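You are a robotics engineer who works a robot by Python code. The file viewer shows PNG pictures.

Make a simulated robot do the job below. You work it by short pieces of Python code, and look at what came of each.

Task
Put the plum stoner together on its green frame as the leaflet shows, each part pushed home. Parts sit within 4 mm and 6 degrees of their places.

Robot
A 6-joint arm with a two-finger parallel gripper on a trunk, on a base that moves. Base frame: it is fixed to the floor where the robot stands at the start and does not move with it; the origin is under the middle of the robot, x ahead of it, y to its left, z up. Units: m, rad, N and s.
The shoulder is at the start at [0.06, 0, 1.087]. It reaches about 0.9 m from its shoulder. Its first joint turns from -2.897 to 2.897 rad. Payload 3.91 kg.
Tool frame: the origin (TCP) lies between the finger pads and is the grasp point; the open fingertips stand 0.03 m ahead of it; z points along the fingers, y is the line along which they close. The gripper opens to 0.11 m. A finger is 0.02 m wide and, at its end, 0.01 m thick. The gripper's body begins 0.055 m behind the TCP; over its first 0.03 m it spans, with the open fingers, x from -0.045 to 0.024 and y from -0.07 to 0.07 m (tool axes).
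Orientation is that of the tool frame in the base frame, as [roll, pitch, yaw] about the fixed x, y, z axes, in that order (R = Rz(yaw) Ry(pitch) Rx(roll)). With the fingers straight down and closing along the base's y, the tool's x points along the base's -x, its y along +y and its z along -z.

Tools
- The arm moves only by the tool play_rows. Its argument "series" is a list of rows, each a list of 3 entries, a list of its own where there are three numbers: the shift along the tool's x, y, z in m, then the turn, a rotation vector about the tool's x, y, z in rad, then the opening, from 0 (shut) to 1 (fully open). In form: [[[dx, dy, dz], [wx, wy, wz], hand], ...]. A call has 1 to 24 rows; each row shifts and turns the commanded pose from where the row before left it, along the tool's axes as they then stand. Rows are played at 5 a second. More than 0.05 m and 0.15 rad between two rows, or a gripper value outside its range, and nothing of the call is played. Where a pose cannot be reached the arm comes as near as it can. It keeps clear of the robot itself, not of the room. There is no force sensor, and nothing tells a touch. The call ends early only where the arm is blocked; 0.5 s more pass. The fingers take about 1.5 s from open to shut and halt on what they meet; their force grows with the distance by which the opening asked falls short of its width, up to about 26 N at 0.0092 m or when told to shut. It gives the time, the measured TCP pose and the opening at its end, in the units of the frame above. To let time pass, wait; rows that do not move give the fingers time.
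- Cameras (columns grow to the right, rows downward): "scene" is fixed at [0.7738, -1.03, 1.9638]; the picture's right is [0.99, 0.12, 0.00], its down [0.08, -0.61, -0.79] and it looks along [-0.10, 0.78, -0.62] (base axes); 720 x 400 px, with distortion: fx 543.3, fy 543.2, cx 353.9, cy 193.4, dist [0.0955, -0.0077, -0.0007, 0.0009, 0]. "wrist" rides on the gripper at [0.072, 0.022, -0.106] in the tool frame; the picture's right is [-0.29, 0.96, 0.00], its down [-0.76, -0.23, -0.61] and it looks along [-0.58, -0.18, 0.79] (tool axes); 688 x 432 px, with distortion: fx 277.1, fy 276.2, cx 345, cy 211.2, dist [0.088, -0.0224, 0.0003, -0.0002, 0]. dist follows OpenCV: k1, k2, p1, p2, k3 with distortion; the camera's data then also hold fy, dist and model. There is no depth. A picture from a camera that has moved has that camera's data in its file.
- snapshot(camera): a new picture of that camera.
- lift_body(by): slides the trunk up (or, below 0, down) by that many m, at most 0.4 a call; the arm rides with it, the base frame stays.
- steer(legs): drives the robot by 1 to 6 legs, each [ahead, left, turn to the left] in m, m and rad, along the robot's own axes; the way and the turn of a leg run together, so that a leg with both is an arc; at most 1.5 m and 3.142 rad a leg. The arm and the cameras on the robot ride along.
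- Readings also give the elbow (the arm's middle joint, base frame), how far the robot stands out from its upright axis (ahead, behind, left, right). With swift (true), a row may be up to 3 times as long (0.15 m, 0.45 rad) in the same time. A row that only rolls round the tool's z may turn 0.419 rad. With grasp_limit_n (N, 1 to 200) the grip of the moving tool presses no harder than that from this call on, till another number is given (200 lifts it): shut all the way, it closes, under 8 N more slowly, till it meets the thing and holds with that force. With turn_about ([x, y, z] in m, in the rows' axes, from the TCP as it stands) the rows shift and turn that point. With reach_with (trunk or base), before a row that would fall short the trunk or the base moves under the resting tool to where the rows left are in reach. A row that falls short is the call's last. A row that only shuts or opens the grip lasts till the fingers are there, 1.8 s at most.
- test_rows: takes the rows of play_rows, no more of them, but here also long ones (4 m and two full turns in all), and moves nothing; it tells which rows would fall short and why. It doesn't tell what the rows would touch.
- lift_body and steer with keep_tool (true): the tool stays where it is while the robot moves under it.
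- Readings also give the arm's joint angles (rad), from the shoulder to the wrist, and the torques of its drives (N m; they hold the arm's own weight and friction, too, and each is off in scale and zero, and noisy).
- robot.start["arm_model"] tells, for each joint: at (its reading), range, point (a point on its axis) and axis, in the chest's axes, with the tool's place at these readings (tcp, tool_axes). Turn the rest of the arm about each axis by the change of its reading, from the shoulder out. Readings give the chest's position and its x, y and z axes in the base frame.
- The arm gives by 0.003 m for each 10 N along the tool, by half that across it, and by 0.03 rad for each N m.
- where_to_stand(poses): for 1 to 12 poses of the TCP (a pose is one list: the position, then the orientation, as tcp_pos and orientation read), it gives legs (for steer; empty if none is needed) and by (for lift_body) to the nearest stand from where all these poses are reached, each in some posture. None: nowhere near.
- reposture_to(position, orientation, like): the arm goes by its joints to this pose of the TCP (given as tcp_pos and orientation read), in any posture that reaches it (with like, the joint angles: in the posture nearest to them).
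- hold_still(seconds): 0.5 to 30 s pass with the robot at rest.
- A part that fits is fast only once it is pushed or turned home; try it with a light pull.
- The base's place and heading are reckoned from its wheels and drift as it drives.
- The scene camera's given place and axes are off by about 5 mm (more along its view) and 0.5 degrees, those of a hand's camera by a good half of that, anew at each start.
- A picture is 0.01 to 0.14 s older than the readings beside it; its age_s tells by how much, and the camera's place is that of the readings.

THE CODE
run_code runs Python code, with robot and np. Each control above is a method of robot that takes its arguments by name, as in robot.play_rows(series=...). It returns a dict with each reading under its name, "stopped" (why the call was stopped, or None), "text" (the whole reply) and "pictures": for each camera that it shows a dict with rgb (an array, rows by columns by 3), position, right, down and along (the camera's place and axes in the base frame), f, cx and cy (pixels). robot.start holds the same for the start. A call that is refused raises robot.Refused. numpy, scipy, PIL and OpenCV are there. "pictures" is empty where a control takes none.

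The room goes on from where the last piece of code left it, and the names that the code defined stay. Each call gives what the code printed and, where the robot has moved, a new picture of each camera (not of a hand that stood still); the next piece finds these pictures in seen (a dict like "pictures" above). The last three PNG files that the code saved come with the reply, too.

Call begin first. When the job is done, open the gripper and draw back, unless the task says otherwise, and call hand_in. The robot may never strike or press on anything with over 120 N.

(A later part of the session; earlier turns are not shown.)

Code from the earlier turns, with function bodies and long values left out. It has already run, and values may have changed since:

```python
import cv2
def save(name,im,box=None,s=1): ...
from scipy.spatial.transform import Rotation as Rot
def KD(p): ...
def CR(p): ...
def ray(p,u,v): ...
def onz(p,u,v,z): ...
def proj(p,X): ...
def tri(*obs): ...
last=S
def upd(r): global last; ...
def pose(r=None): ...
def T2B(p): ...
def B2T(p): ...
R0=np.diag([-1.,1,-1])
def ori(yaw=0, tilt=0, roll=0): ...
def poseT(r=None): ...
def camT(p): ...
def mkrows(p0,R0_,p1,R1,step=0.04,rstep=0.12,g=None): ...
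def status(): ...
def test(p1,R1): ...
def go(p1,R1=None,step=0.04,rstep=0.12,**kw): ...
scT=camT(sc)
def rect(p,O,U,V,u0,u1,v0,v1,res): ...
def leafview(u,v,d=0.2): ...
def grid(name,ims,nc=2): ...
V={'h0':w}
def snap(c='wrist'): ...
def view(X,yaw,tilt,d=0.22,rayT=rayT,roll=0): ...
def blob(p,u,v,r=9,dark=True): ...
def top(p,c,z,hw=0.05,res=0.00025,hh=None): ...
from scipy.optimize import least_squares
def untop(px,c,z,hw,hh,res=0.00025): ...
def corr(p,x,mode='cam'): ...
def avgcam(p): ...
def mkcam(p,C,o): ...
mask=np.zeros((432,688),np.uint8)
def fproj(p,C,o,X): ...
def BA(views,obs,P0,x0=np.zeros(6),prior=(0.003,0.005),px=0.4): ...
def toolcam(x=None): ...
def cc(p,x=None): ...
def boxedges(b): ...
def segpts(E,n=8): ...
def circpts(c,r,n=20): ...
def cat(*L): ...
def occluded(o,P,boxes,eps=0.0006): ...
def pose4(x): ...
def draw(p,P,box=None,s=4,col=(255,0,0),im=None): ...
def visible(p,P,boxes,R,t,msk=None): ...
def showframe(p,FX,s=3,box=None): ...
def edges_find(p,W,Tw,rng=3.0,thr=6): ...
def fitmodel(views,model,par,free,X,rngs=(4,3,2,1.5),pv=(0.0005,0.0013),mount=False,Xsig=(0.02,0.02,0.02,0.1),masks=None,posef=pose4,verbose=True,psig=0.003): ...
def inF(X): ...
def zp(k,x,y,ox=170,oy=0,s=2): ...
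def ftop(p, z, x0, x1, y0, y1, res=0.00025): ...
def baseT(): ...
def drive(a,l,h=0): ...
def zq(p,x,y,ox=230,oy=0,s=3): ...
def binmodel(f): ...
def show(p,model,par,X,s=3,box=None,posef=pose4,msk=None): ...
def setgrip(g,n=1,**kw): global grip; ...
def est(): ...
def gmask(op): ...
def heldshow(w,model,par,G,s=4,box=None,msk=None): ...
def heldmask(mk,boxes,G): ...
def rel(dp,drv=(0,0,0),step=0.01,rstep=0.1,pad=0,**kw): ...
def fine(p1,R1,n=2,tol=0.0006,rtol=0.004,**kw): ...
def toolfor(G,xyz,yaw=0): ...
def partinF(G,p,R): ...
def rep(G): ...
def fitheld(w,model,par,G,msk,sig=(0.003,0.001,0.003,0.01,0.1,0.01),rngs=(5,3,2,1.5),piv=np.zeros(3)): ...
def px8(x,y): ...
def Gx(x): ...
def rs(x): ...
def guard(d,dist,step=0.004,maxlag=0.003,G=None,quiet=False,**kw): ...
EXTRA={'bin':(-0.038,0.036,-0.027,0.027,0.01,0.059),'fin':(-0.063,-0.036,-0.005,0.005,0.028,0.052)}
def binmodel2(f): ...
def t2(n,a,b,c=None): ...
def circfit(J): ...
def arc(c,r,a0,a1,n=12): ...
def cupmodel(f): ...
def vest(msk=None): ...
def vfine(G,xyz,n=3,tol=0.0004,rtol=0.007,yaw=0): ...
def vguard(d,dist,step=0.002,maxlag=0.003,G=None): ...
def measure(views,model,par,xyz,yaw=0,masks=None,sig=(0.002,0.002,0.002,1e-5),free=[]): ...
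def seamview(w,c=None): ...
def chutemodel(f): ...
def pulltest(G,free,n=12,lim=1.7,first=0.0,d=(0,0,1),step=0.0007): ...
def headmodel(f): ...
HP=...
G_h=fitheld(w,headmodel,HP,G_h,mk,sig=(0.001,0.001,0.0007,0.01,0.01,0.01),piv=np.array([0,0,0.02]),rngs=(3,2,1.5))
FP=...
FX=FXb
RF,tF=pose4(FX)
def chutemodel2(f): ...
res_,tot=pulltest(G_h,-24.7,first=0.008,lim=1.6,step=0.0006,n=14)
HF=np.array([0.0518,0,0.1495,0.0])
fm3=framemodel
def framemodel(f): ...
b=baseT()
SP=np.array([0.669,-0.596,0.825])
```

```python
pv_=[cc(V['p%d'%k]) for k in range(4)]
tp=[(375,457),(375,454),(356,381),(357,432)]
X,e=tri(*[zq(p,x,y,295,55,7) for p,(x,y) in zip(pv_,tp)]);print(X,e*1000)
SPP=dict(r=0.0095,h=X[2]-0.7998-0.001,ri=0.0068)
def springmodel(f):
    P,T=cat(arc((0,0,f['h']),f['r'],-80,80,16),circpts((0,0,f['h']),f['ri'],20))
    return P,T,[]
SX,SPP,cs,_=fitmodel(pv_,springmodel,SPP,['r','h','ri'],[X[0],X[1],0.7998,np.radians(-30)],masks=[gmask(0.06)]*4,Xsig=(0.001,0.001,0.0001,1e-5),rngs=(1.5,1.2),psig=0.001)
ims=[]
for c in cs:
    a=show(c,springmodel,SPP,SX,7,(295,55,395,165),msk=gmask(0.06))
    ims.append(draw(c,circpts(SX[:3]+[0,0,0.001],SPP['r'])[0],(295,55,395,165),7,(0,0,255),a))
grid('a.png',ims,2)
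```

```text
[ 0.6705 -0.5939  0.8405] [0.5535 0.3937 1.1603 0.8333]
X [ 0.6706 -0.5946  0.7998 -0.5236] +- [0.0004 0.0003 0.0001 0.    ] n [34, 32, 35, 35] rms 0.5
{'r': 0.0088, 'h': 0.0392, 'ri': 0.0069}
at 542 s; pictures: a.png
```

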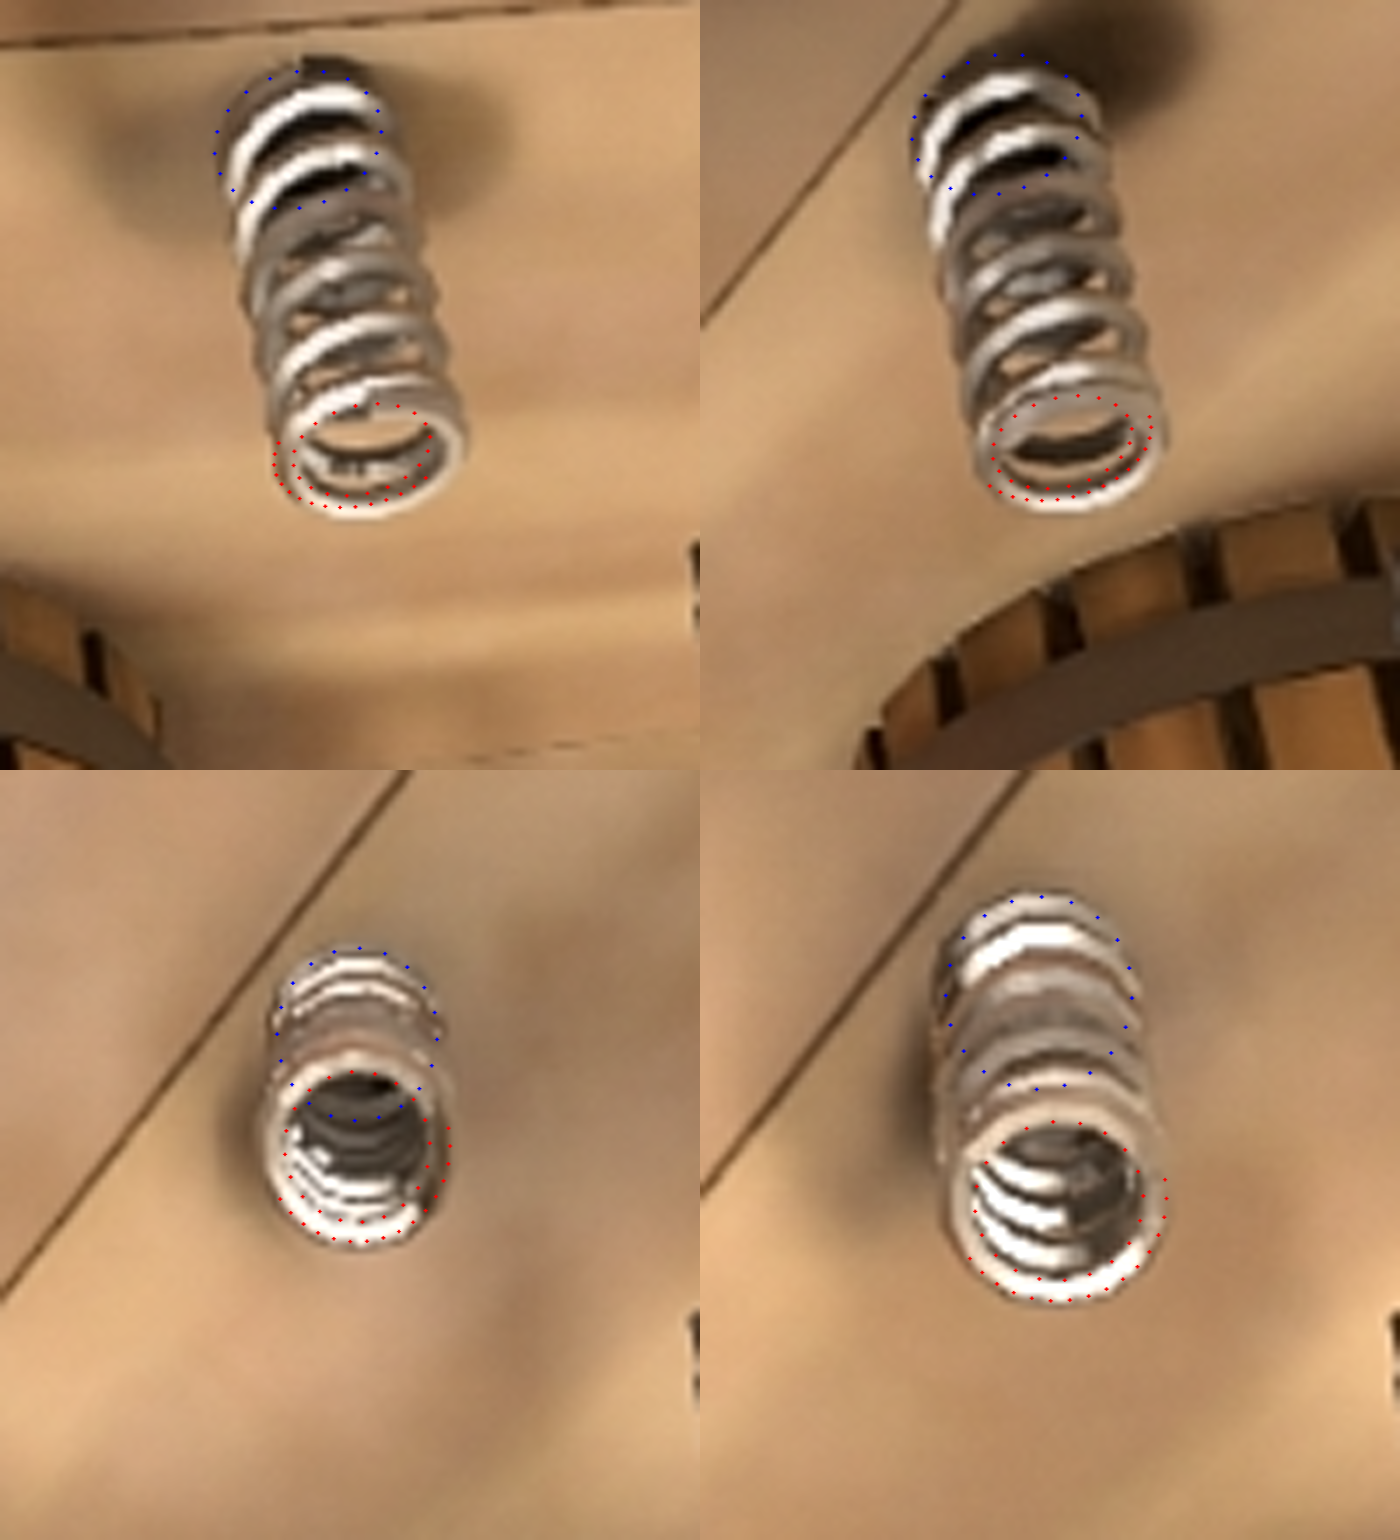

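```python
off=np.array([0.6705,-0.5942,0.84])-onz(scT,435.3,235.5,0.84);print('scene offset',off)
print('handle',onz(scT,456,206,0.9)+off,onz(scT,461,200.5,0.9)+off,'rim',onz(scT,462,214,0.91)+off,onz(scT,472,226,0.91)+off,onz(scT,486,214,0.91)+off)
SX=np.array([0.6705,-0.5942,0.7998,np.radians(-35)]);RS,tS=pose4(SX)
Rg=ori(-35,8);pg=tS+np.array([0,0,0.029])-0.019*Rg[:,2]
for s_ in(-1,1): print('body corner',pg+Rg@[-0.045,s_*0.07,-0.055])
grip=0.4
p,R,w=fine(pg-0.03*Rg[:,2],Rg);w=cc(w)
a=show(w,springmodel,dict(SPP,h=0.04,r=0.0092),SX,6,(280,80,410,220),msk=gmask(last['opening']))
save('a.png',draw(w,circpts(SX[:3]+[0,0,0.001],0.0092)[0],(280,80,410,220),6,(0,0,255),a))
```

```text
scene offset [-0.0316 -0.0377  0.    ]
handle [ 0.765  -0.5926  0.9   ] [ 0.7976 -0.5873  0.9   ] rim [ 0.7365 -0.6341  0.91  ] [ 0.713  -0.6864  0.91  ] [ 0.7866 -0.6841  0.91  ]
body corner [ 0.6584 -0.6712  0.9083]
body corner [ 0.7387 -0.5565  0.9083]
fine err mm [0.3512 1.3054 0.4649] deg [-0.0277 -0.0864  0.1774]
at 544 s; pictures: scene, wrist, a.png
```

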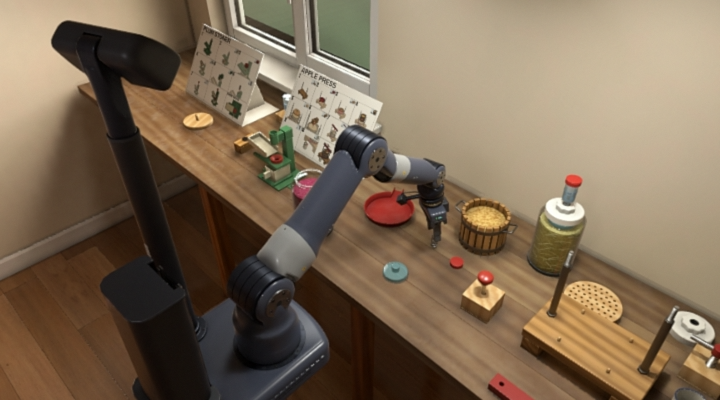

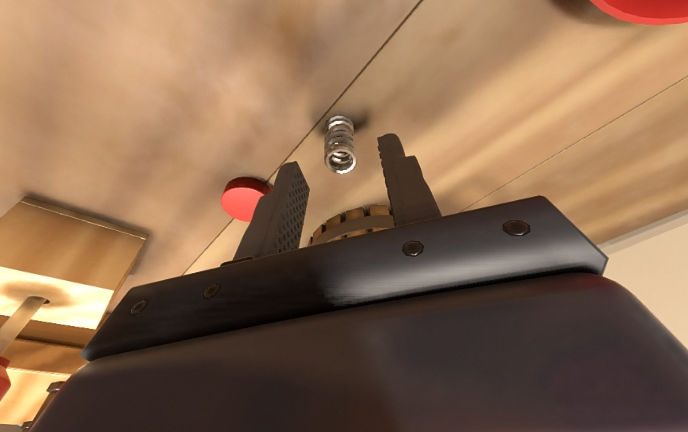

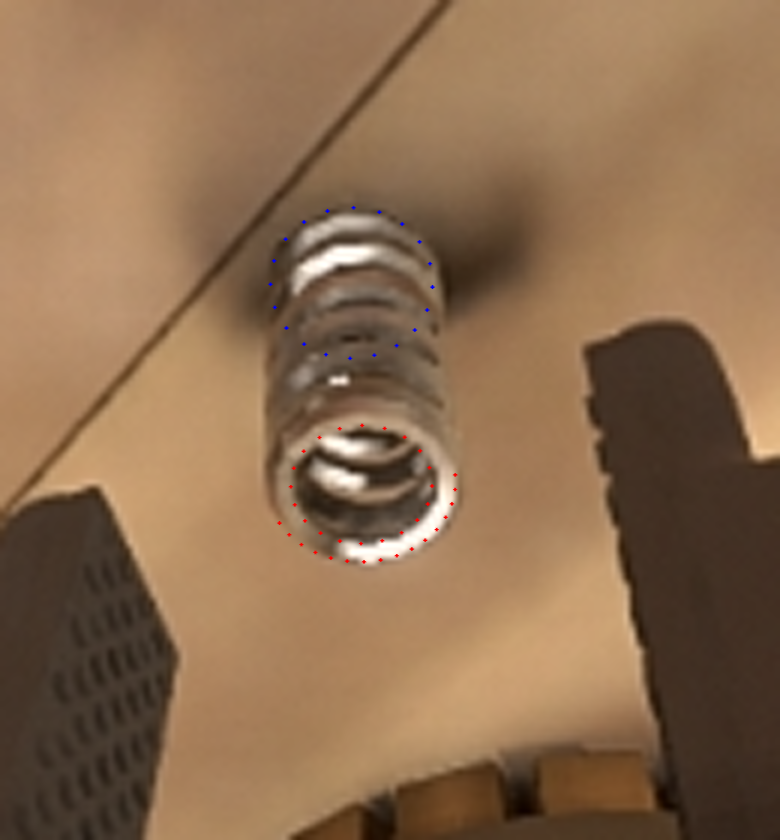

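```python
go(pg,Rg,step=0.01);p,R,w=fine(pg,Rg,n=2)
G_s=(R.T@RS,R.T@(tS-p));print(G_s)
setgrip(0.0,1,grasp_limit_n=14);setgrip(0.0,3)
p,R,w0=est()
rel([0,0,0.04],step=0.01)
go([0.63,-0.58,0.98],Rg)
p,R,w=est();mk=gmask(last['opening'])
SPP.update(h=0.04,r=0.0092)
def sshow(w,G):
    tc=toolcam();tc['rgb']=w['rgb'];P=np.vstack([circpts((0,0,0.04),0.0069)[0],circpts((0,0,0.04),0.0092)[0]]);a=draw(tc,P@G[0].T+G[1],(290,110,400,230),7)
    return draw(tc,circpts((0,0,0.001),0.0092)[0]@G[0].T+G[1],(290,110,400,230),7,(0,0,255),a)
grid('a.png',[sshow(x,G_s) for x in(w0,w)])
```

```text
go err mm [-1.456  -0.9605 -0.8151] deg [ 0.1576  0.2832 -0.093 ]
fine err mm [ 1.4951 -1.4289  0.944 ] deg [0.1454 0.2349 0.3689]
(array([[-0.9909, -0.0064, -0.1344],
       [-0.0064,  1.    , -0.0003],
       [ 0.1344,  0.0006, -0.9909]]), array([0.006 , 0.0003, 0.0484]))
opening 0.0195
opening 0.0195
go err mm [ 0.2569 -1.5081  2.    ] deg [-0.1792  0.0994 -0.0597]
at 551 s; pictures: scene, wrist, a.png
```

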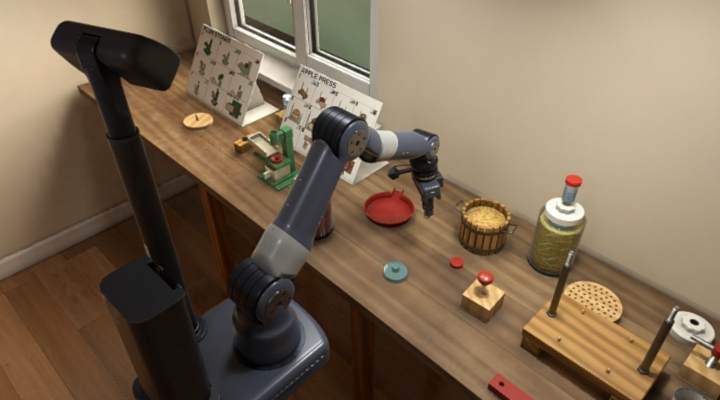

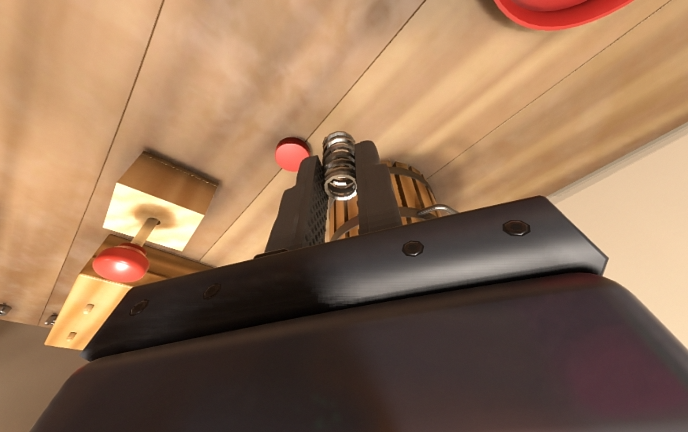

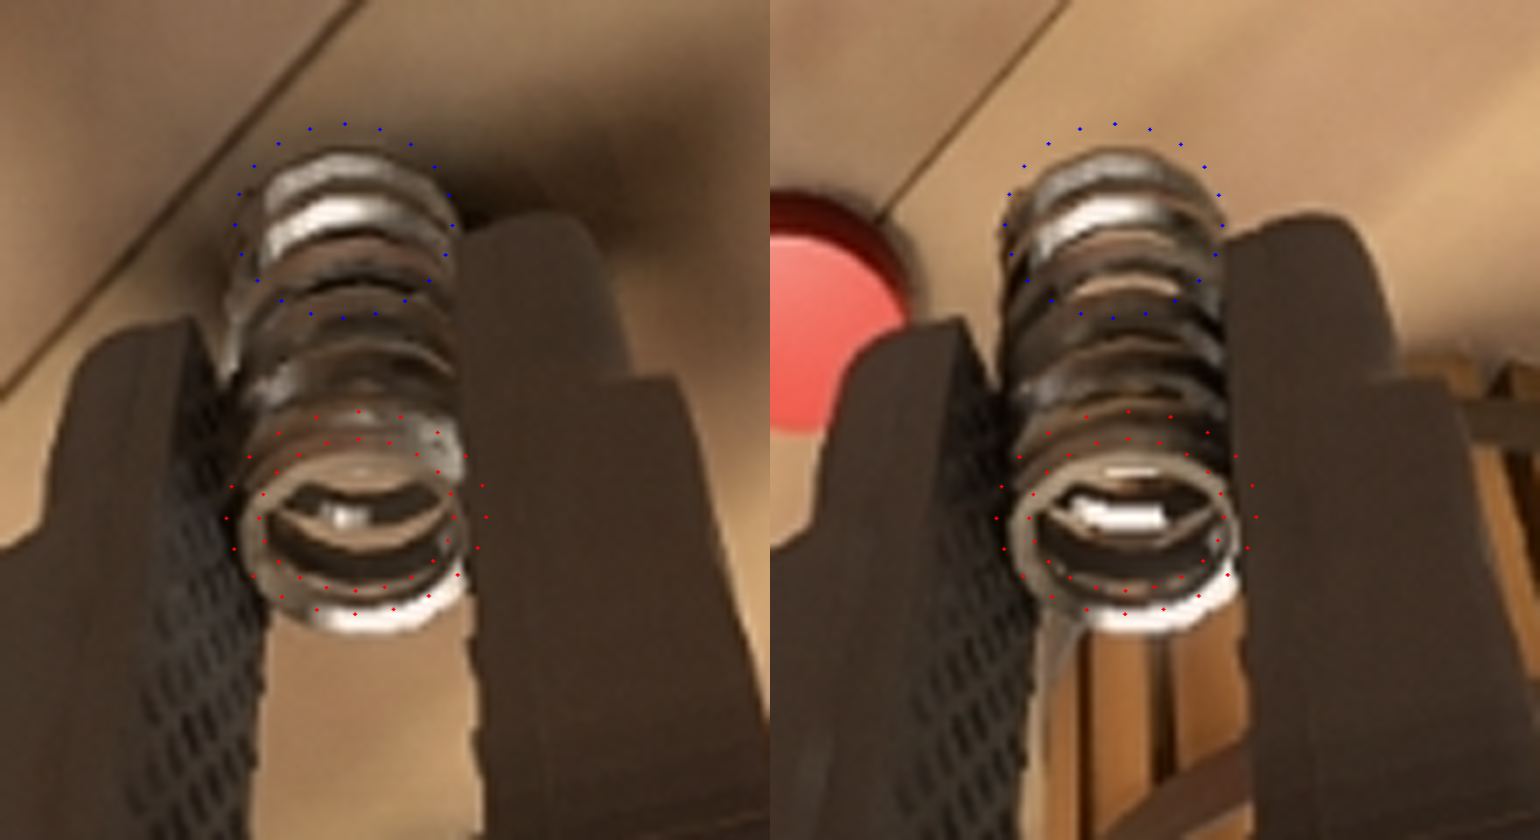

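```python
tc=toolcam()
def px7(x,y): return np.array([(x+0.5)/7-0.5+290,(y+0.5)/7-0.5+110])
Rs0=Rot.from_rotvec([0,np.radians(7.8),0]).as_matrix()@R0
if (Rs0-G_s[0]).__abs__().max()>0.05: Rs0=Rot.from_rotvec([0,-np.radians(7.8),0]).as_matrix()@R0
def Gs(x): return Rot.from_rotvec([0,x[3],0]).as_matrix()@Rs0,np.array([x[0],x[1],x[2]])
def rs(x):
    R_,t_=Gs(x);P=np.array([[0,0,0.04],[-0.0092,0,0.001],[0.0092,0,0.04]])@R_.T+t_;uv=fproj(tc,CR(tc),tc['position'],P)
    return np.r_[(uv[0]-px7(355,540))/0.5,(uv[1,1]-px7(345,150)[1])/0.5,(uv[2,1]-px7(360,633)[1])/0.5,(x[2]-0.048)/0.0007,x[3]/0.01]
s=least_squares(rs,[0.004,0,0.048,0],x_scale=0.001);print(s.x,s.fun);G_s=Gs(s.x);print(G_s)
save('b.png',sshow(w,G_s))
b=baseT()
go([b[0]+0.46,b[1]-0.03,1.17],ori(0,0))
r=upd(robot.steer(legs=[[-0.005,0.70,0]]));print(baseT());status()
mks_=heldmask(gmask(last['opening']),[(-0.01,0.01,-0.01,0.01,0,0.041)],G_s)
go([0.56,0.08,1.11],ori(0,0));V['g0']=snap()
save('a.png',show(cc(V['g0']),framemodel,FP,FX,4,(150,0,450,240),msk=mks_))
```

```text
[ 0.0045 -0.0003  0.0479  0.0005] [-0.0004  0.3376  0.2012 -0.586  -0.2039  0.0516]
(array([[-0.9907,  0.    , -0.1362],
       [ 0.    ,  1.    ,  0.    ],
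       [ 0.1362,  0.    , -0.9907]]), array([ 0.0045, -0.0003,  0.0479]))
go err mm [ 0.4227 -0.9424 -0.4   ] deg [0.2631 0.172  0.0336]
[ 0.0321  0.1645 -0.055 ]
t 556.8 tcpT [0.4946 0.1325 1.168 ] z [-0.001   0.0046 -1.    ] y [0.0064 1.     0.0046] open 0.0195 q [0.019, 0.276, 0.0, 1.417, 0.005, 1.45, -0.068]
go err mm [-1.3607  2.1337 -0.6   ] deg [0.0338 0.1147 0.2058]
at 559 s; pictures: scene, wrist, b.png, a.png
```

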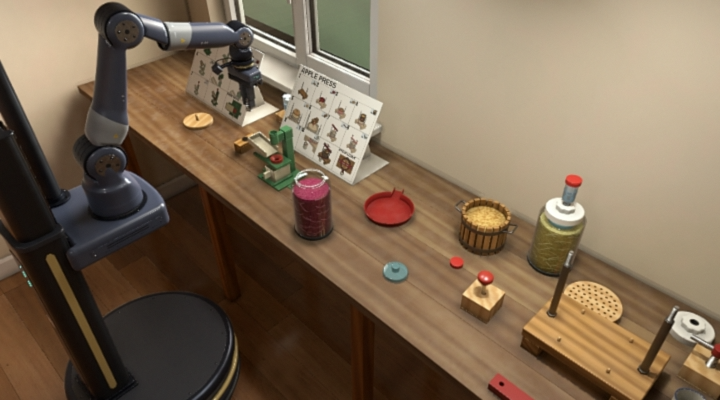

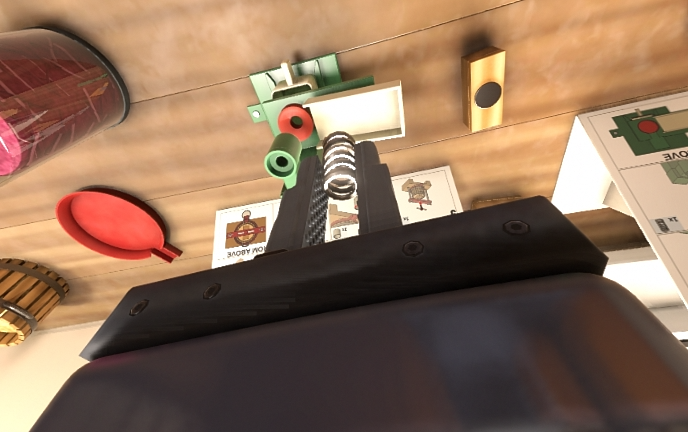

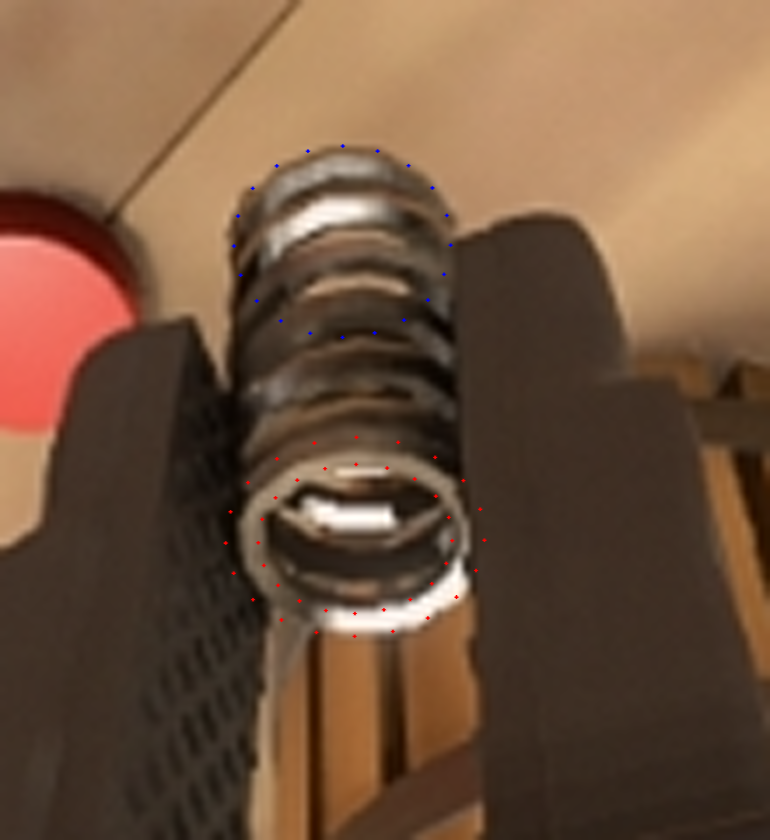

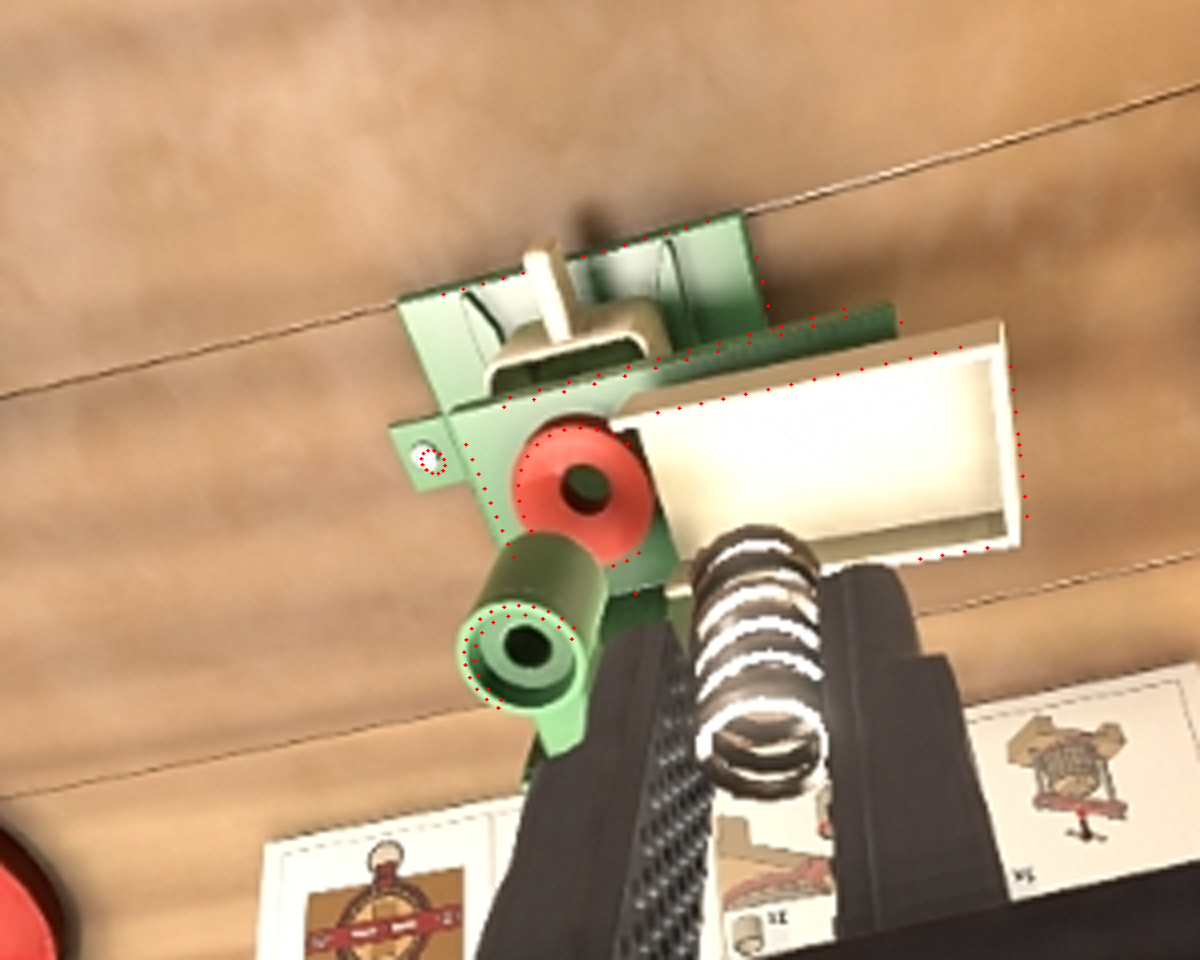

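```python
FX,_,cs,_=fitmodel([cc(V['g0'])],framemodel,FP,[],FX,masks=[mks_],Xsig=(0.005,0.005,0.0005,0.02),rngs=(4,3,2,1.5))
RF,tF=pose4(FX)
p1,R1=toolfor(G_s,(0.0,-0.045,0.225));go(p1,R1,step=0.03);V['g1']=snap()
p1,R1=toolfor(G_s,(0.0,0.0,0.225));go(p1,R1,step=0.02);V['g2']=snap()
FX,_,cs,_=fitmodel([cc(V[k]) for k in('g0','g1','g2')],framemodel,FP,[],FX,masks=[mks_]*3,Xsig=(0.005,0.005,0.0005,0.02),rngs=(3,2,1.5))
RF,tF=pose4(FX);CURMASK=mks_
p1,R1=toolfor(G_s,(0.0,0.0,0.199));go(p1,R1,step=0.01)
p,R,w=vfine(G_s,(0,0,0.196),n=3)
grid('a.png',[show(c,framemodel,FP,FX,3.5,(220,0,480,240),msk=mks_) for c in (cs[1],w)],2)
```

```text
X [ 0.5879  0.0144  0.8002 -0.0679] +- [0.0006 0.0006 0.0004 0.0024] n [135] rms 0.52
go err mm [-0.0456 -0.6013  2.3171] deg [ 0.0928  0.031  -0.1885]
go err mm [-0.0216  0.2903  0.1171] deg [-0.031   0.0396 -0.0909]
X [ 0.5883  0.014   0.8006 -0.0697] +- [0.0003 0.0003 0.0003 0.0013] n [136, 145, 121] rms 0.53
go err mm [-0.2722 -0.9471 -1.2363] deg [0.0441 0.1492 0.0232]
  part [  0.4  -0.1 197.9] [0.12 0.17 0.  ]
  part [ -0.3   0.3 196.1] [ 0.1   0.13 -0.01]
at 563 s; pictures: scene, wrist, a.png
```

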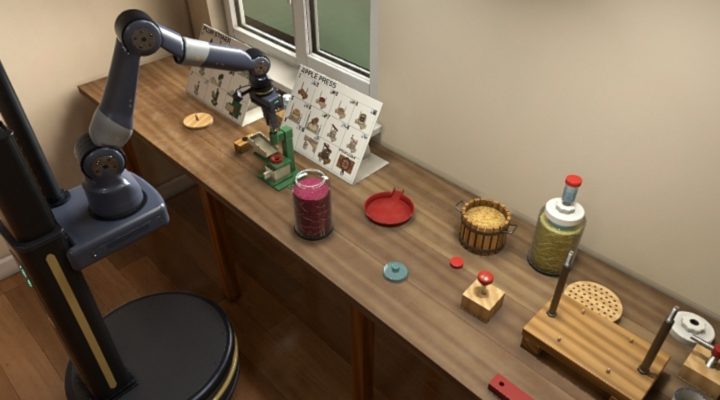

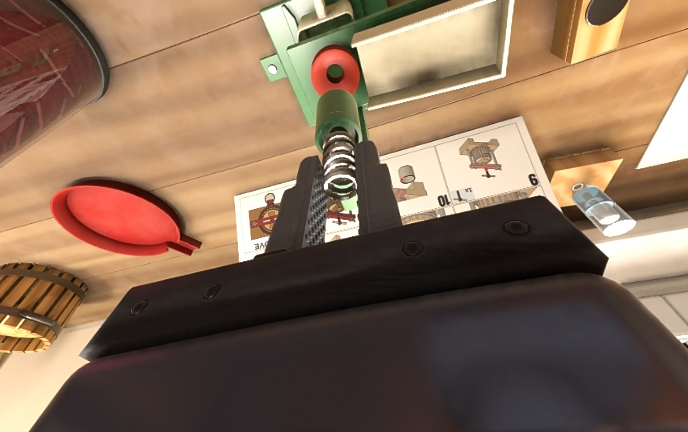

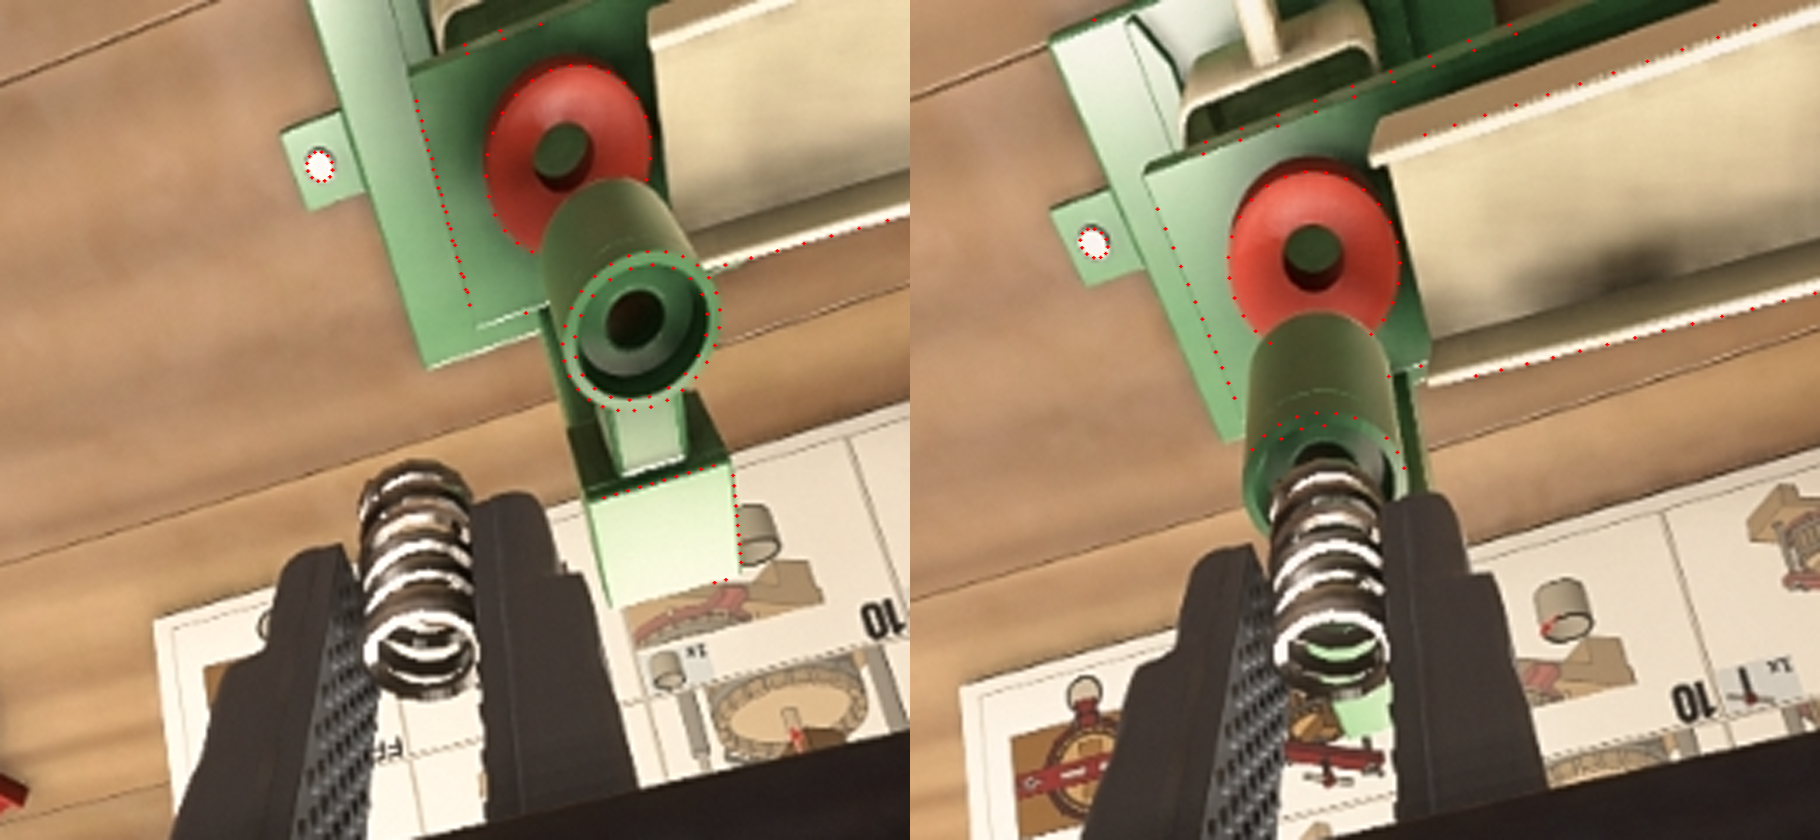

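```python
ok,p,R,w=vguard([0,0,-1],0.018,0.0015,0.003,G_s)
save('a.png',sshow(w,G_s))
```

```text
cmd 1.5 lag 0.1 part [ -0.    0.8 194.8] [ 0.1  0.2 -0. ] tq [0.1, -19.4, 0.0, -5.3, 0.0, -0.1, -0.0] 0.0195
cmd 3.0 lag 0.3 part [ -0.6   0.2 193.4] [ 0.1  0.2 -0. ] tq [0.1, -20.1, -0.0, -5.3, 0.1, -0.1, -0.0] 0.0195
cmd 4.5 lag 0.1 part [  0.4   0.3 191.7] [ 0.1  0.1 -0. ] tq [0.0, -19.7, -0.0, -5.2, 0.1, -0.1, -0.0] 0.0195
cmd 6.0 lag 0.9 part [ -0.2   0.5 191. ] [ 0.1  0.1 -0. ] tq [0.2, -20.1, 0.0, -5.4, 0.1, -0.1, -0.0] 0.0195
cmd 7.5 lag 0.4 part [  2.6   0.6 189.1] [ 0.1  0.1 -0.1] tq [-0.2, -19.4, 0.1, -5.3, -0.0, -0.1, 0.0] 0.0195
cmd 9.0 lag 0.0 part [  0.    0.8 187.2] [ 0.   0.1 -0. ] tq [0.6, -19.4, 0.0, -5.6, 0.1, -0.1, -0.1] 0.0195
cmd 10.5 lag -0.2 part [  0.    0.  185.4] [ 0.1  0.1 -0. ] tq [0.6, -19.7, 0.1, -5.6, 0.1, -0.1, -0.0] 0.0195
cmd 12.0 lag 0.3 part [ -0.1   0.7 184.5] [ 0.1  0.1 -0. ] tq [0.7, -20.3, 0.0, -5.2, 0.1, -0.1, -0.1] 0.0195
cmd 13.5 lag 0.7 part [  0.    0.9 183.3] [-0.  -0.1 -0.1] tq [0.5, -19.2, 0.0, -4.5, 0.1, 0.0, -0.1] 0.0195
cmd 15.0 lag 2.1 part [ -0.1   1.  183.3] [-0.1 -0.2 -0.1] tq [0.0, -17.8, 0.0, -3.9, 0.0, 0.3, 0.0] 0.0195
cmd 16.5 lag 3.4 part [ -0.2   0.8 183. ] [ 0.1 -0.2 -0.1] tq [0.8, -15.4, 0.0, -3.4, -0.1, -0.1, -0.0] 0.0195
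guard halt
at 569 s; pictures: scene, wrist, a.png
```

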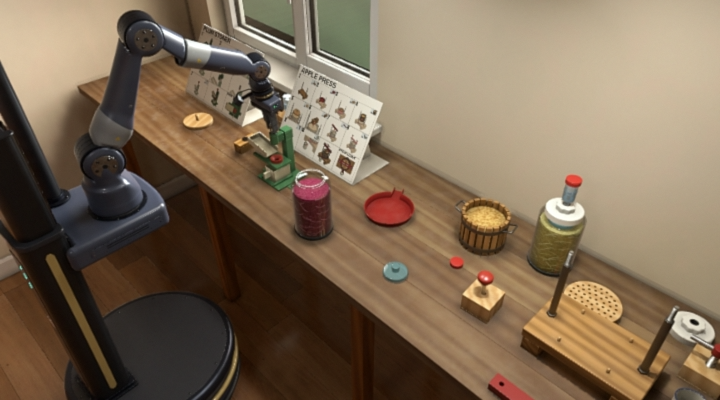

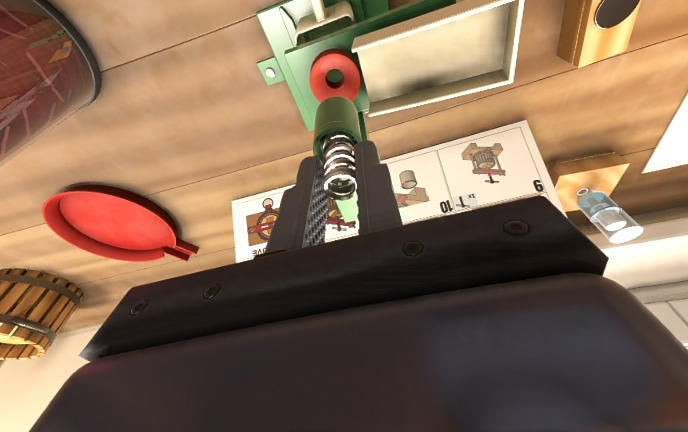

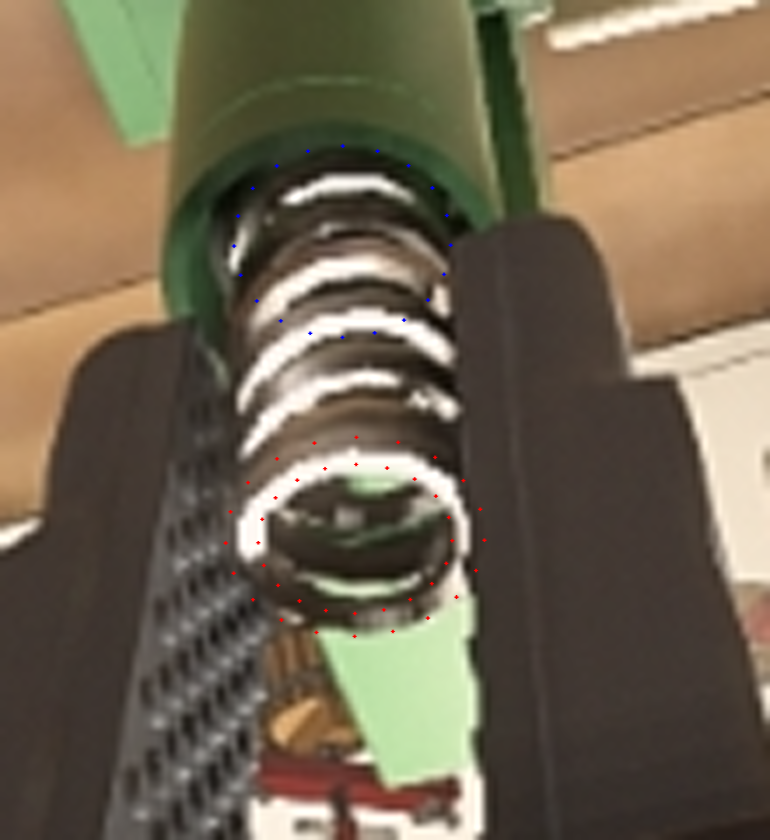

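```python
res_,tot=pulltest(G_s,-19.7,first=0.0015,lim=1.5,step=0.0005)
```

```text
up 0.5 part [ -0.    0.9 183.1] [ 0.   0.  -0.1] [0.8, -17.4, 0.0, -4.5, -0.1, -0.1, -0.0]
up 1.0 part [ -0.    0.9 183.2] [ 0.   0.  -0.1] [1.1, -19.3, 0.0, -5.1, -0.2, 0.0, -0.0]
up 1.5 part [ -0.1   0.6 183.2] [ 0.   0.1 -0.1] [0.8, -18.5, -0.0, -5.0, -0.1, -0.1, -0.0]
up 2.0 part [ -0.1   1.  183.2] [-0.1  0.1 -0.1] [-0.6, -18.7, 0.0, -4.7, 0.2, 0.0, -0.0]
up 2.5 part [  2.2   0.5 183.8] [-0.   0.1 -0.1] [0.4, -19.4, -0.0, -5.6, 0.1, -0.1, -0.0]
up 3.0 part [  0.3   1.  184.1] [-0.   0.1 -0.1] [0.6, -19.4, -0.0, -5.5, 0.1, -0.0, -0.1]
up 3.5 part [ -0.2   1.  184.7] [-0.   0.1 -0.1] [0.0, -20.1, 0.0, -5.2, 0.0, -0.1, 0.0]
came loose
at 574 s; pictures: scene, wrist
```

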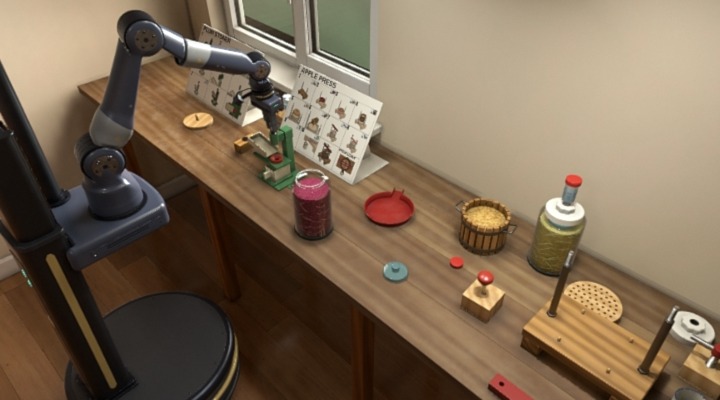

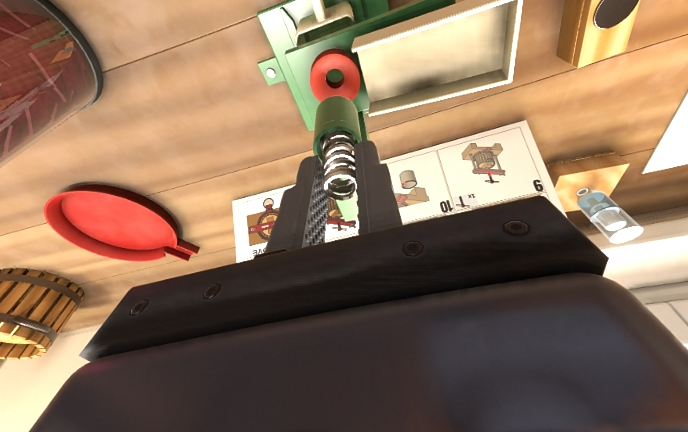

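```python
rel([0,0,0.02],step=0.005,pad=1)
rel(RF@[0,-0.0008,-0.013],step=0.004,pad=2)
p,R,w=vfine(G_s,(0,0,0.187),n=4,tol=0.0003)
ok,p,R,w=vguard([0,0,-1],0.012,0.0015,0.004,G_s)
res_,tot=pulltest(G_s,-19.7,first=0.002,lim=1.5,step=0.0005)
save('a.png',sshow(w,G_s))
```

```text
part [  0.7  -0.3 191.8] [0.05 0.17 0.01]
  part [  0.4  -0.  187.8] [ 0.01  0.13 -0.06]
  part [  0.4   0.9 187.1] [ 0.03  0.1  -0.05]
  part [ -0.2  -0.4 187.5] [ 0.02  0.12 -0.05]
  part [ -1.   -0.3 187.1] [ 0.03  0.05 -0.06]
cmd 1.5 lag -0.4 part [  0.1   0.  185.2] [ 0.   0.1 -0.1] tq [0.1, -19.9, 0.0, -5.1, 0.1, -0.1, -0.0] 0.0195
cmd 3.0 lag -0.1 part [ -0.3  -0.3 183.9] [-0.   0.1 -0.1] tq [0.5, -19.6, -0.0, -5.2, 0.1, -0.1, -0.0] 0.0195
cmd 4.5 lag 0.5 part [ -0.7  -0.3 183.1] [ 0.  -0.  -0.1] tq [0.3, -18.6, -0.0, -4.3, 0.1, 0.0, -0.0] 0.0195
cmd 6.0 lag 2.0 part [ -0.8  -0.3 183. ] [ 0.   0.  -0.1] tq [-0.6, -16.2, -0.0, -4.5, 0.0, -0.2, 0.0] 0.0195
cmd 7.5 lag 3.3 part [ -0.8  -0.3 182.8] [ 0.1 -0.2 -0. ] tq [1.0, -15.7, 0.1, -3.5, -0.1, -0.1, -0.1] 0.0195
cmd 9.0 lag 4.7 part [ -0.9  -0.3 182.8] [ 0.  -0.1 -0. ] tq [-0.4, -13.9, 0.0, -3.6, 0.1, -0.2, 0.0] 0.0195
guard halt
up 0.5 part [ -0.7  -0.3 182.7] [ 0.   0.  -0.1] [-0.3, -16.4, 0.0, -4.4, 0.1, -0.2, -0.0]
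up 1.0 part [ -0.6  -0.3 182.5] [ 0.   0.  -0.1] [-0.3, -16.5, 0.0, -4.3, 0.1, -0.2, -0.0]
up 1.5 part [ -0.5  -0.4 182.8] [ 0.1  0.1 -0.1] [-0.3, -17.4, -0.0, -4.8, 0.1, -0.2, -0.0]
up 2.0 part [ -0.4  -0.3 182.7] [ 0.1  0.1 -0.1] [-0.2, -17.6, 0.0, -4.7, 0.1, -0.2, -0.0]
up 2.5 part [ -0.4  -0.5 182.8] [ 0.1  0.1 -0.1] [0.8, -18.7, -0.0, -5.0, -0.1, -0.1, -0.0]
up 3.0 part [ -0.3   0.  182.9] [-0.1  0.1 -0.1] [-0.9, -19.2, 0.0, -4.6, 0.1, -0.1, 0.0]
up 3.5 part [ -0.1  -0.3 183.2] [ 0.   0.2 -0. ] [0.7, -19.3, 0.0, -5.5, 0.1, -0.0, -0.1]
up 4.0 part [ -0.1   0.4 183.6] [ 0.   0.1 -0.1] [-0.1, -20.3, 0.0, -5.2, -0.0, -0.1, 0.0]
up 4.5 part [ -0.   -0.1 184. ] [ 0.1  0.1 -0. ] [0.3, -19.6, 0.0, -5.4, 0.1, -0.1, -0.0]
came loose
at 587 s; pictures: scene, wrist, a.png
```

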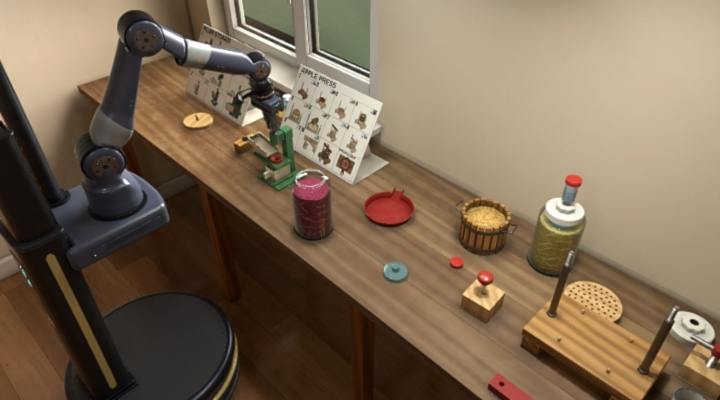

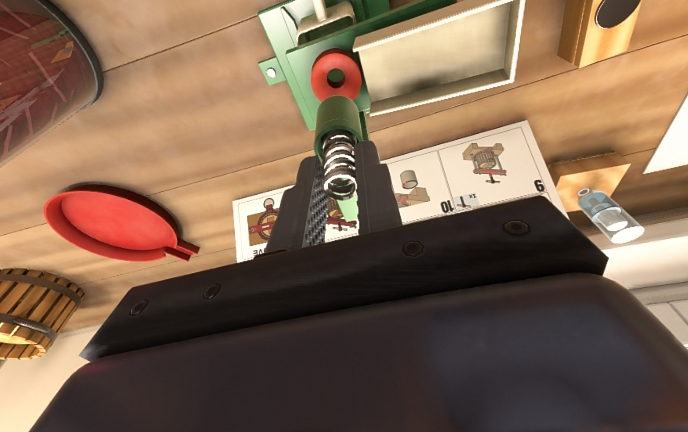

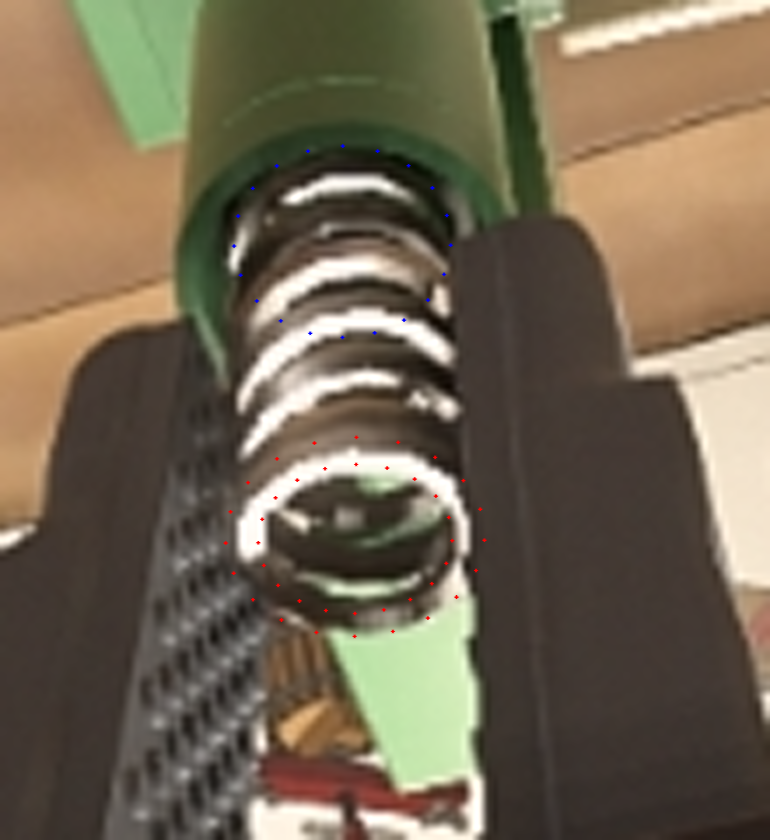

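```python
ok,p,R,w=vguard([0,0,-1],0.0018,0.0009,0.0015,G_s)
setgrip(0.22,2);setgrip(0.45,1);setgrip(0.45,2)
rel([0,0,0.045],step=0.01)
setgrip(1.0,1,grasp_limit_n=200)
EXTRA['spring']=(-0.009,0.009,-0.009,0.009,0.183,0.225)
CURMASK=mask
p,R,wa=vest()
go(tF+RF@[0.045,-0.02,0.29],ori(np.degrees(FX[3]),-5));p,R,wb=vest();status()
X=measure([wa,wb],springmodel,dict(SPP,r=0.0084),(0,0,0.183),sig=(0.001,0.001,0.0005,1e-5))
grid('a.png',[show(c,springmodel,dict(SPP,r=0.0084),X,5,(250,0,420,190)) for c in(wa,wb)],2)
```

```text
cmd 0.9 lag 0.1 part [ -0.6   0.1 183.3] [ 0.1  0.2 -0.1] tq [0.2, -20.3, 0.0, -5.2, 0.1, -0.1, -0.0] 0.0195
cmd 1.8 lag 0.7 part [  0.1   0.3 183. ] [-0.   0.1 -0.1] tq [-0.2, -19.4, 0.0, -5.1, 0.0, -0.1, 0.0] 0.0195
opening 0.0245
opening 0.0493
opening 0.0493
opening 0.1095
go err mm [ 0.4457 -0.8092  0.4841] deg [0.1663 0.2604 0.0626]
t 594.0 tcpT [ 0.6323 -0.0099  1.0911] z [-0.0915  0.0089 -0.9958] y [0.0686 0.9976 0.0026] open 0.1095 q [0.248, 0.831, 0.0, 0.827, -0.019, 1.574, -0.232]
in frame mm [ -0.3   0.7 183. ] yaw 0.0
at 594 s; pictures: scene, wrist, a.png
```

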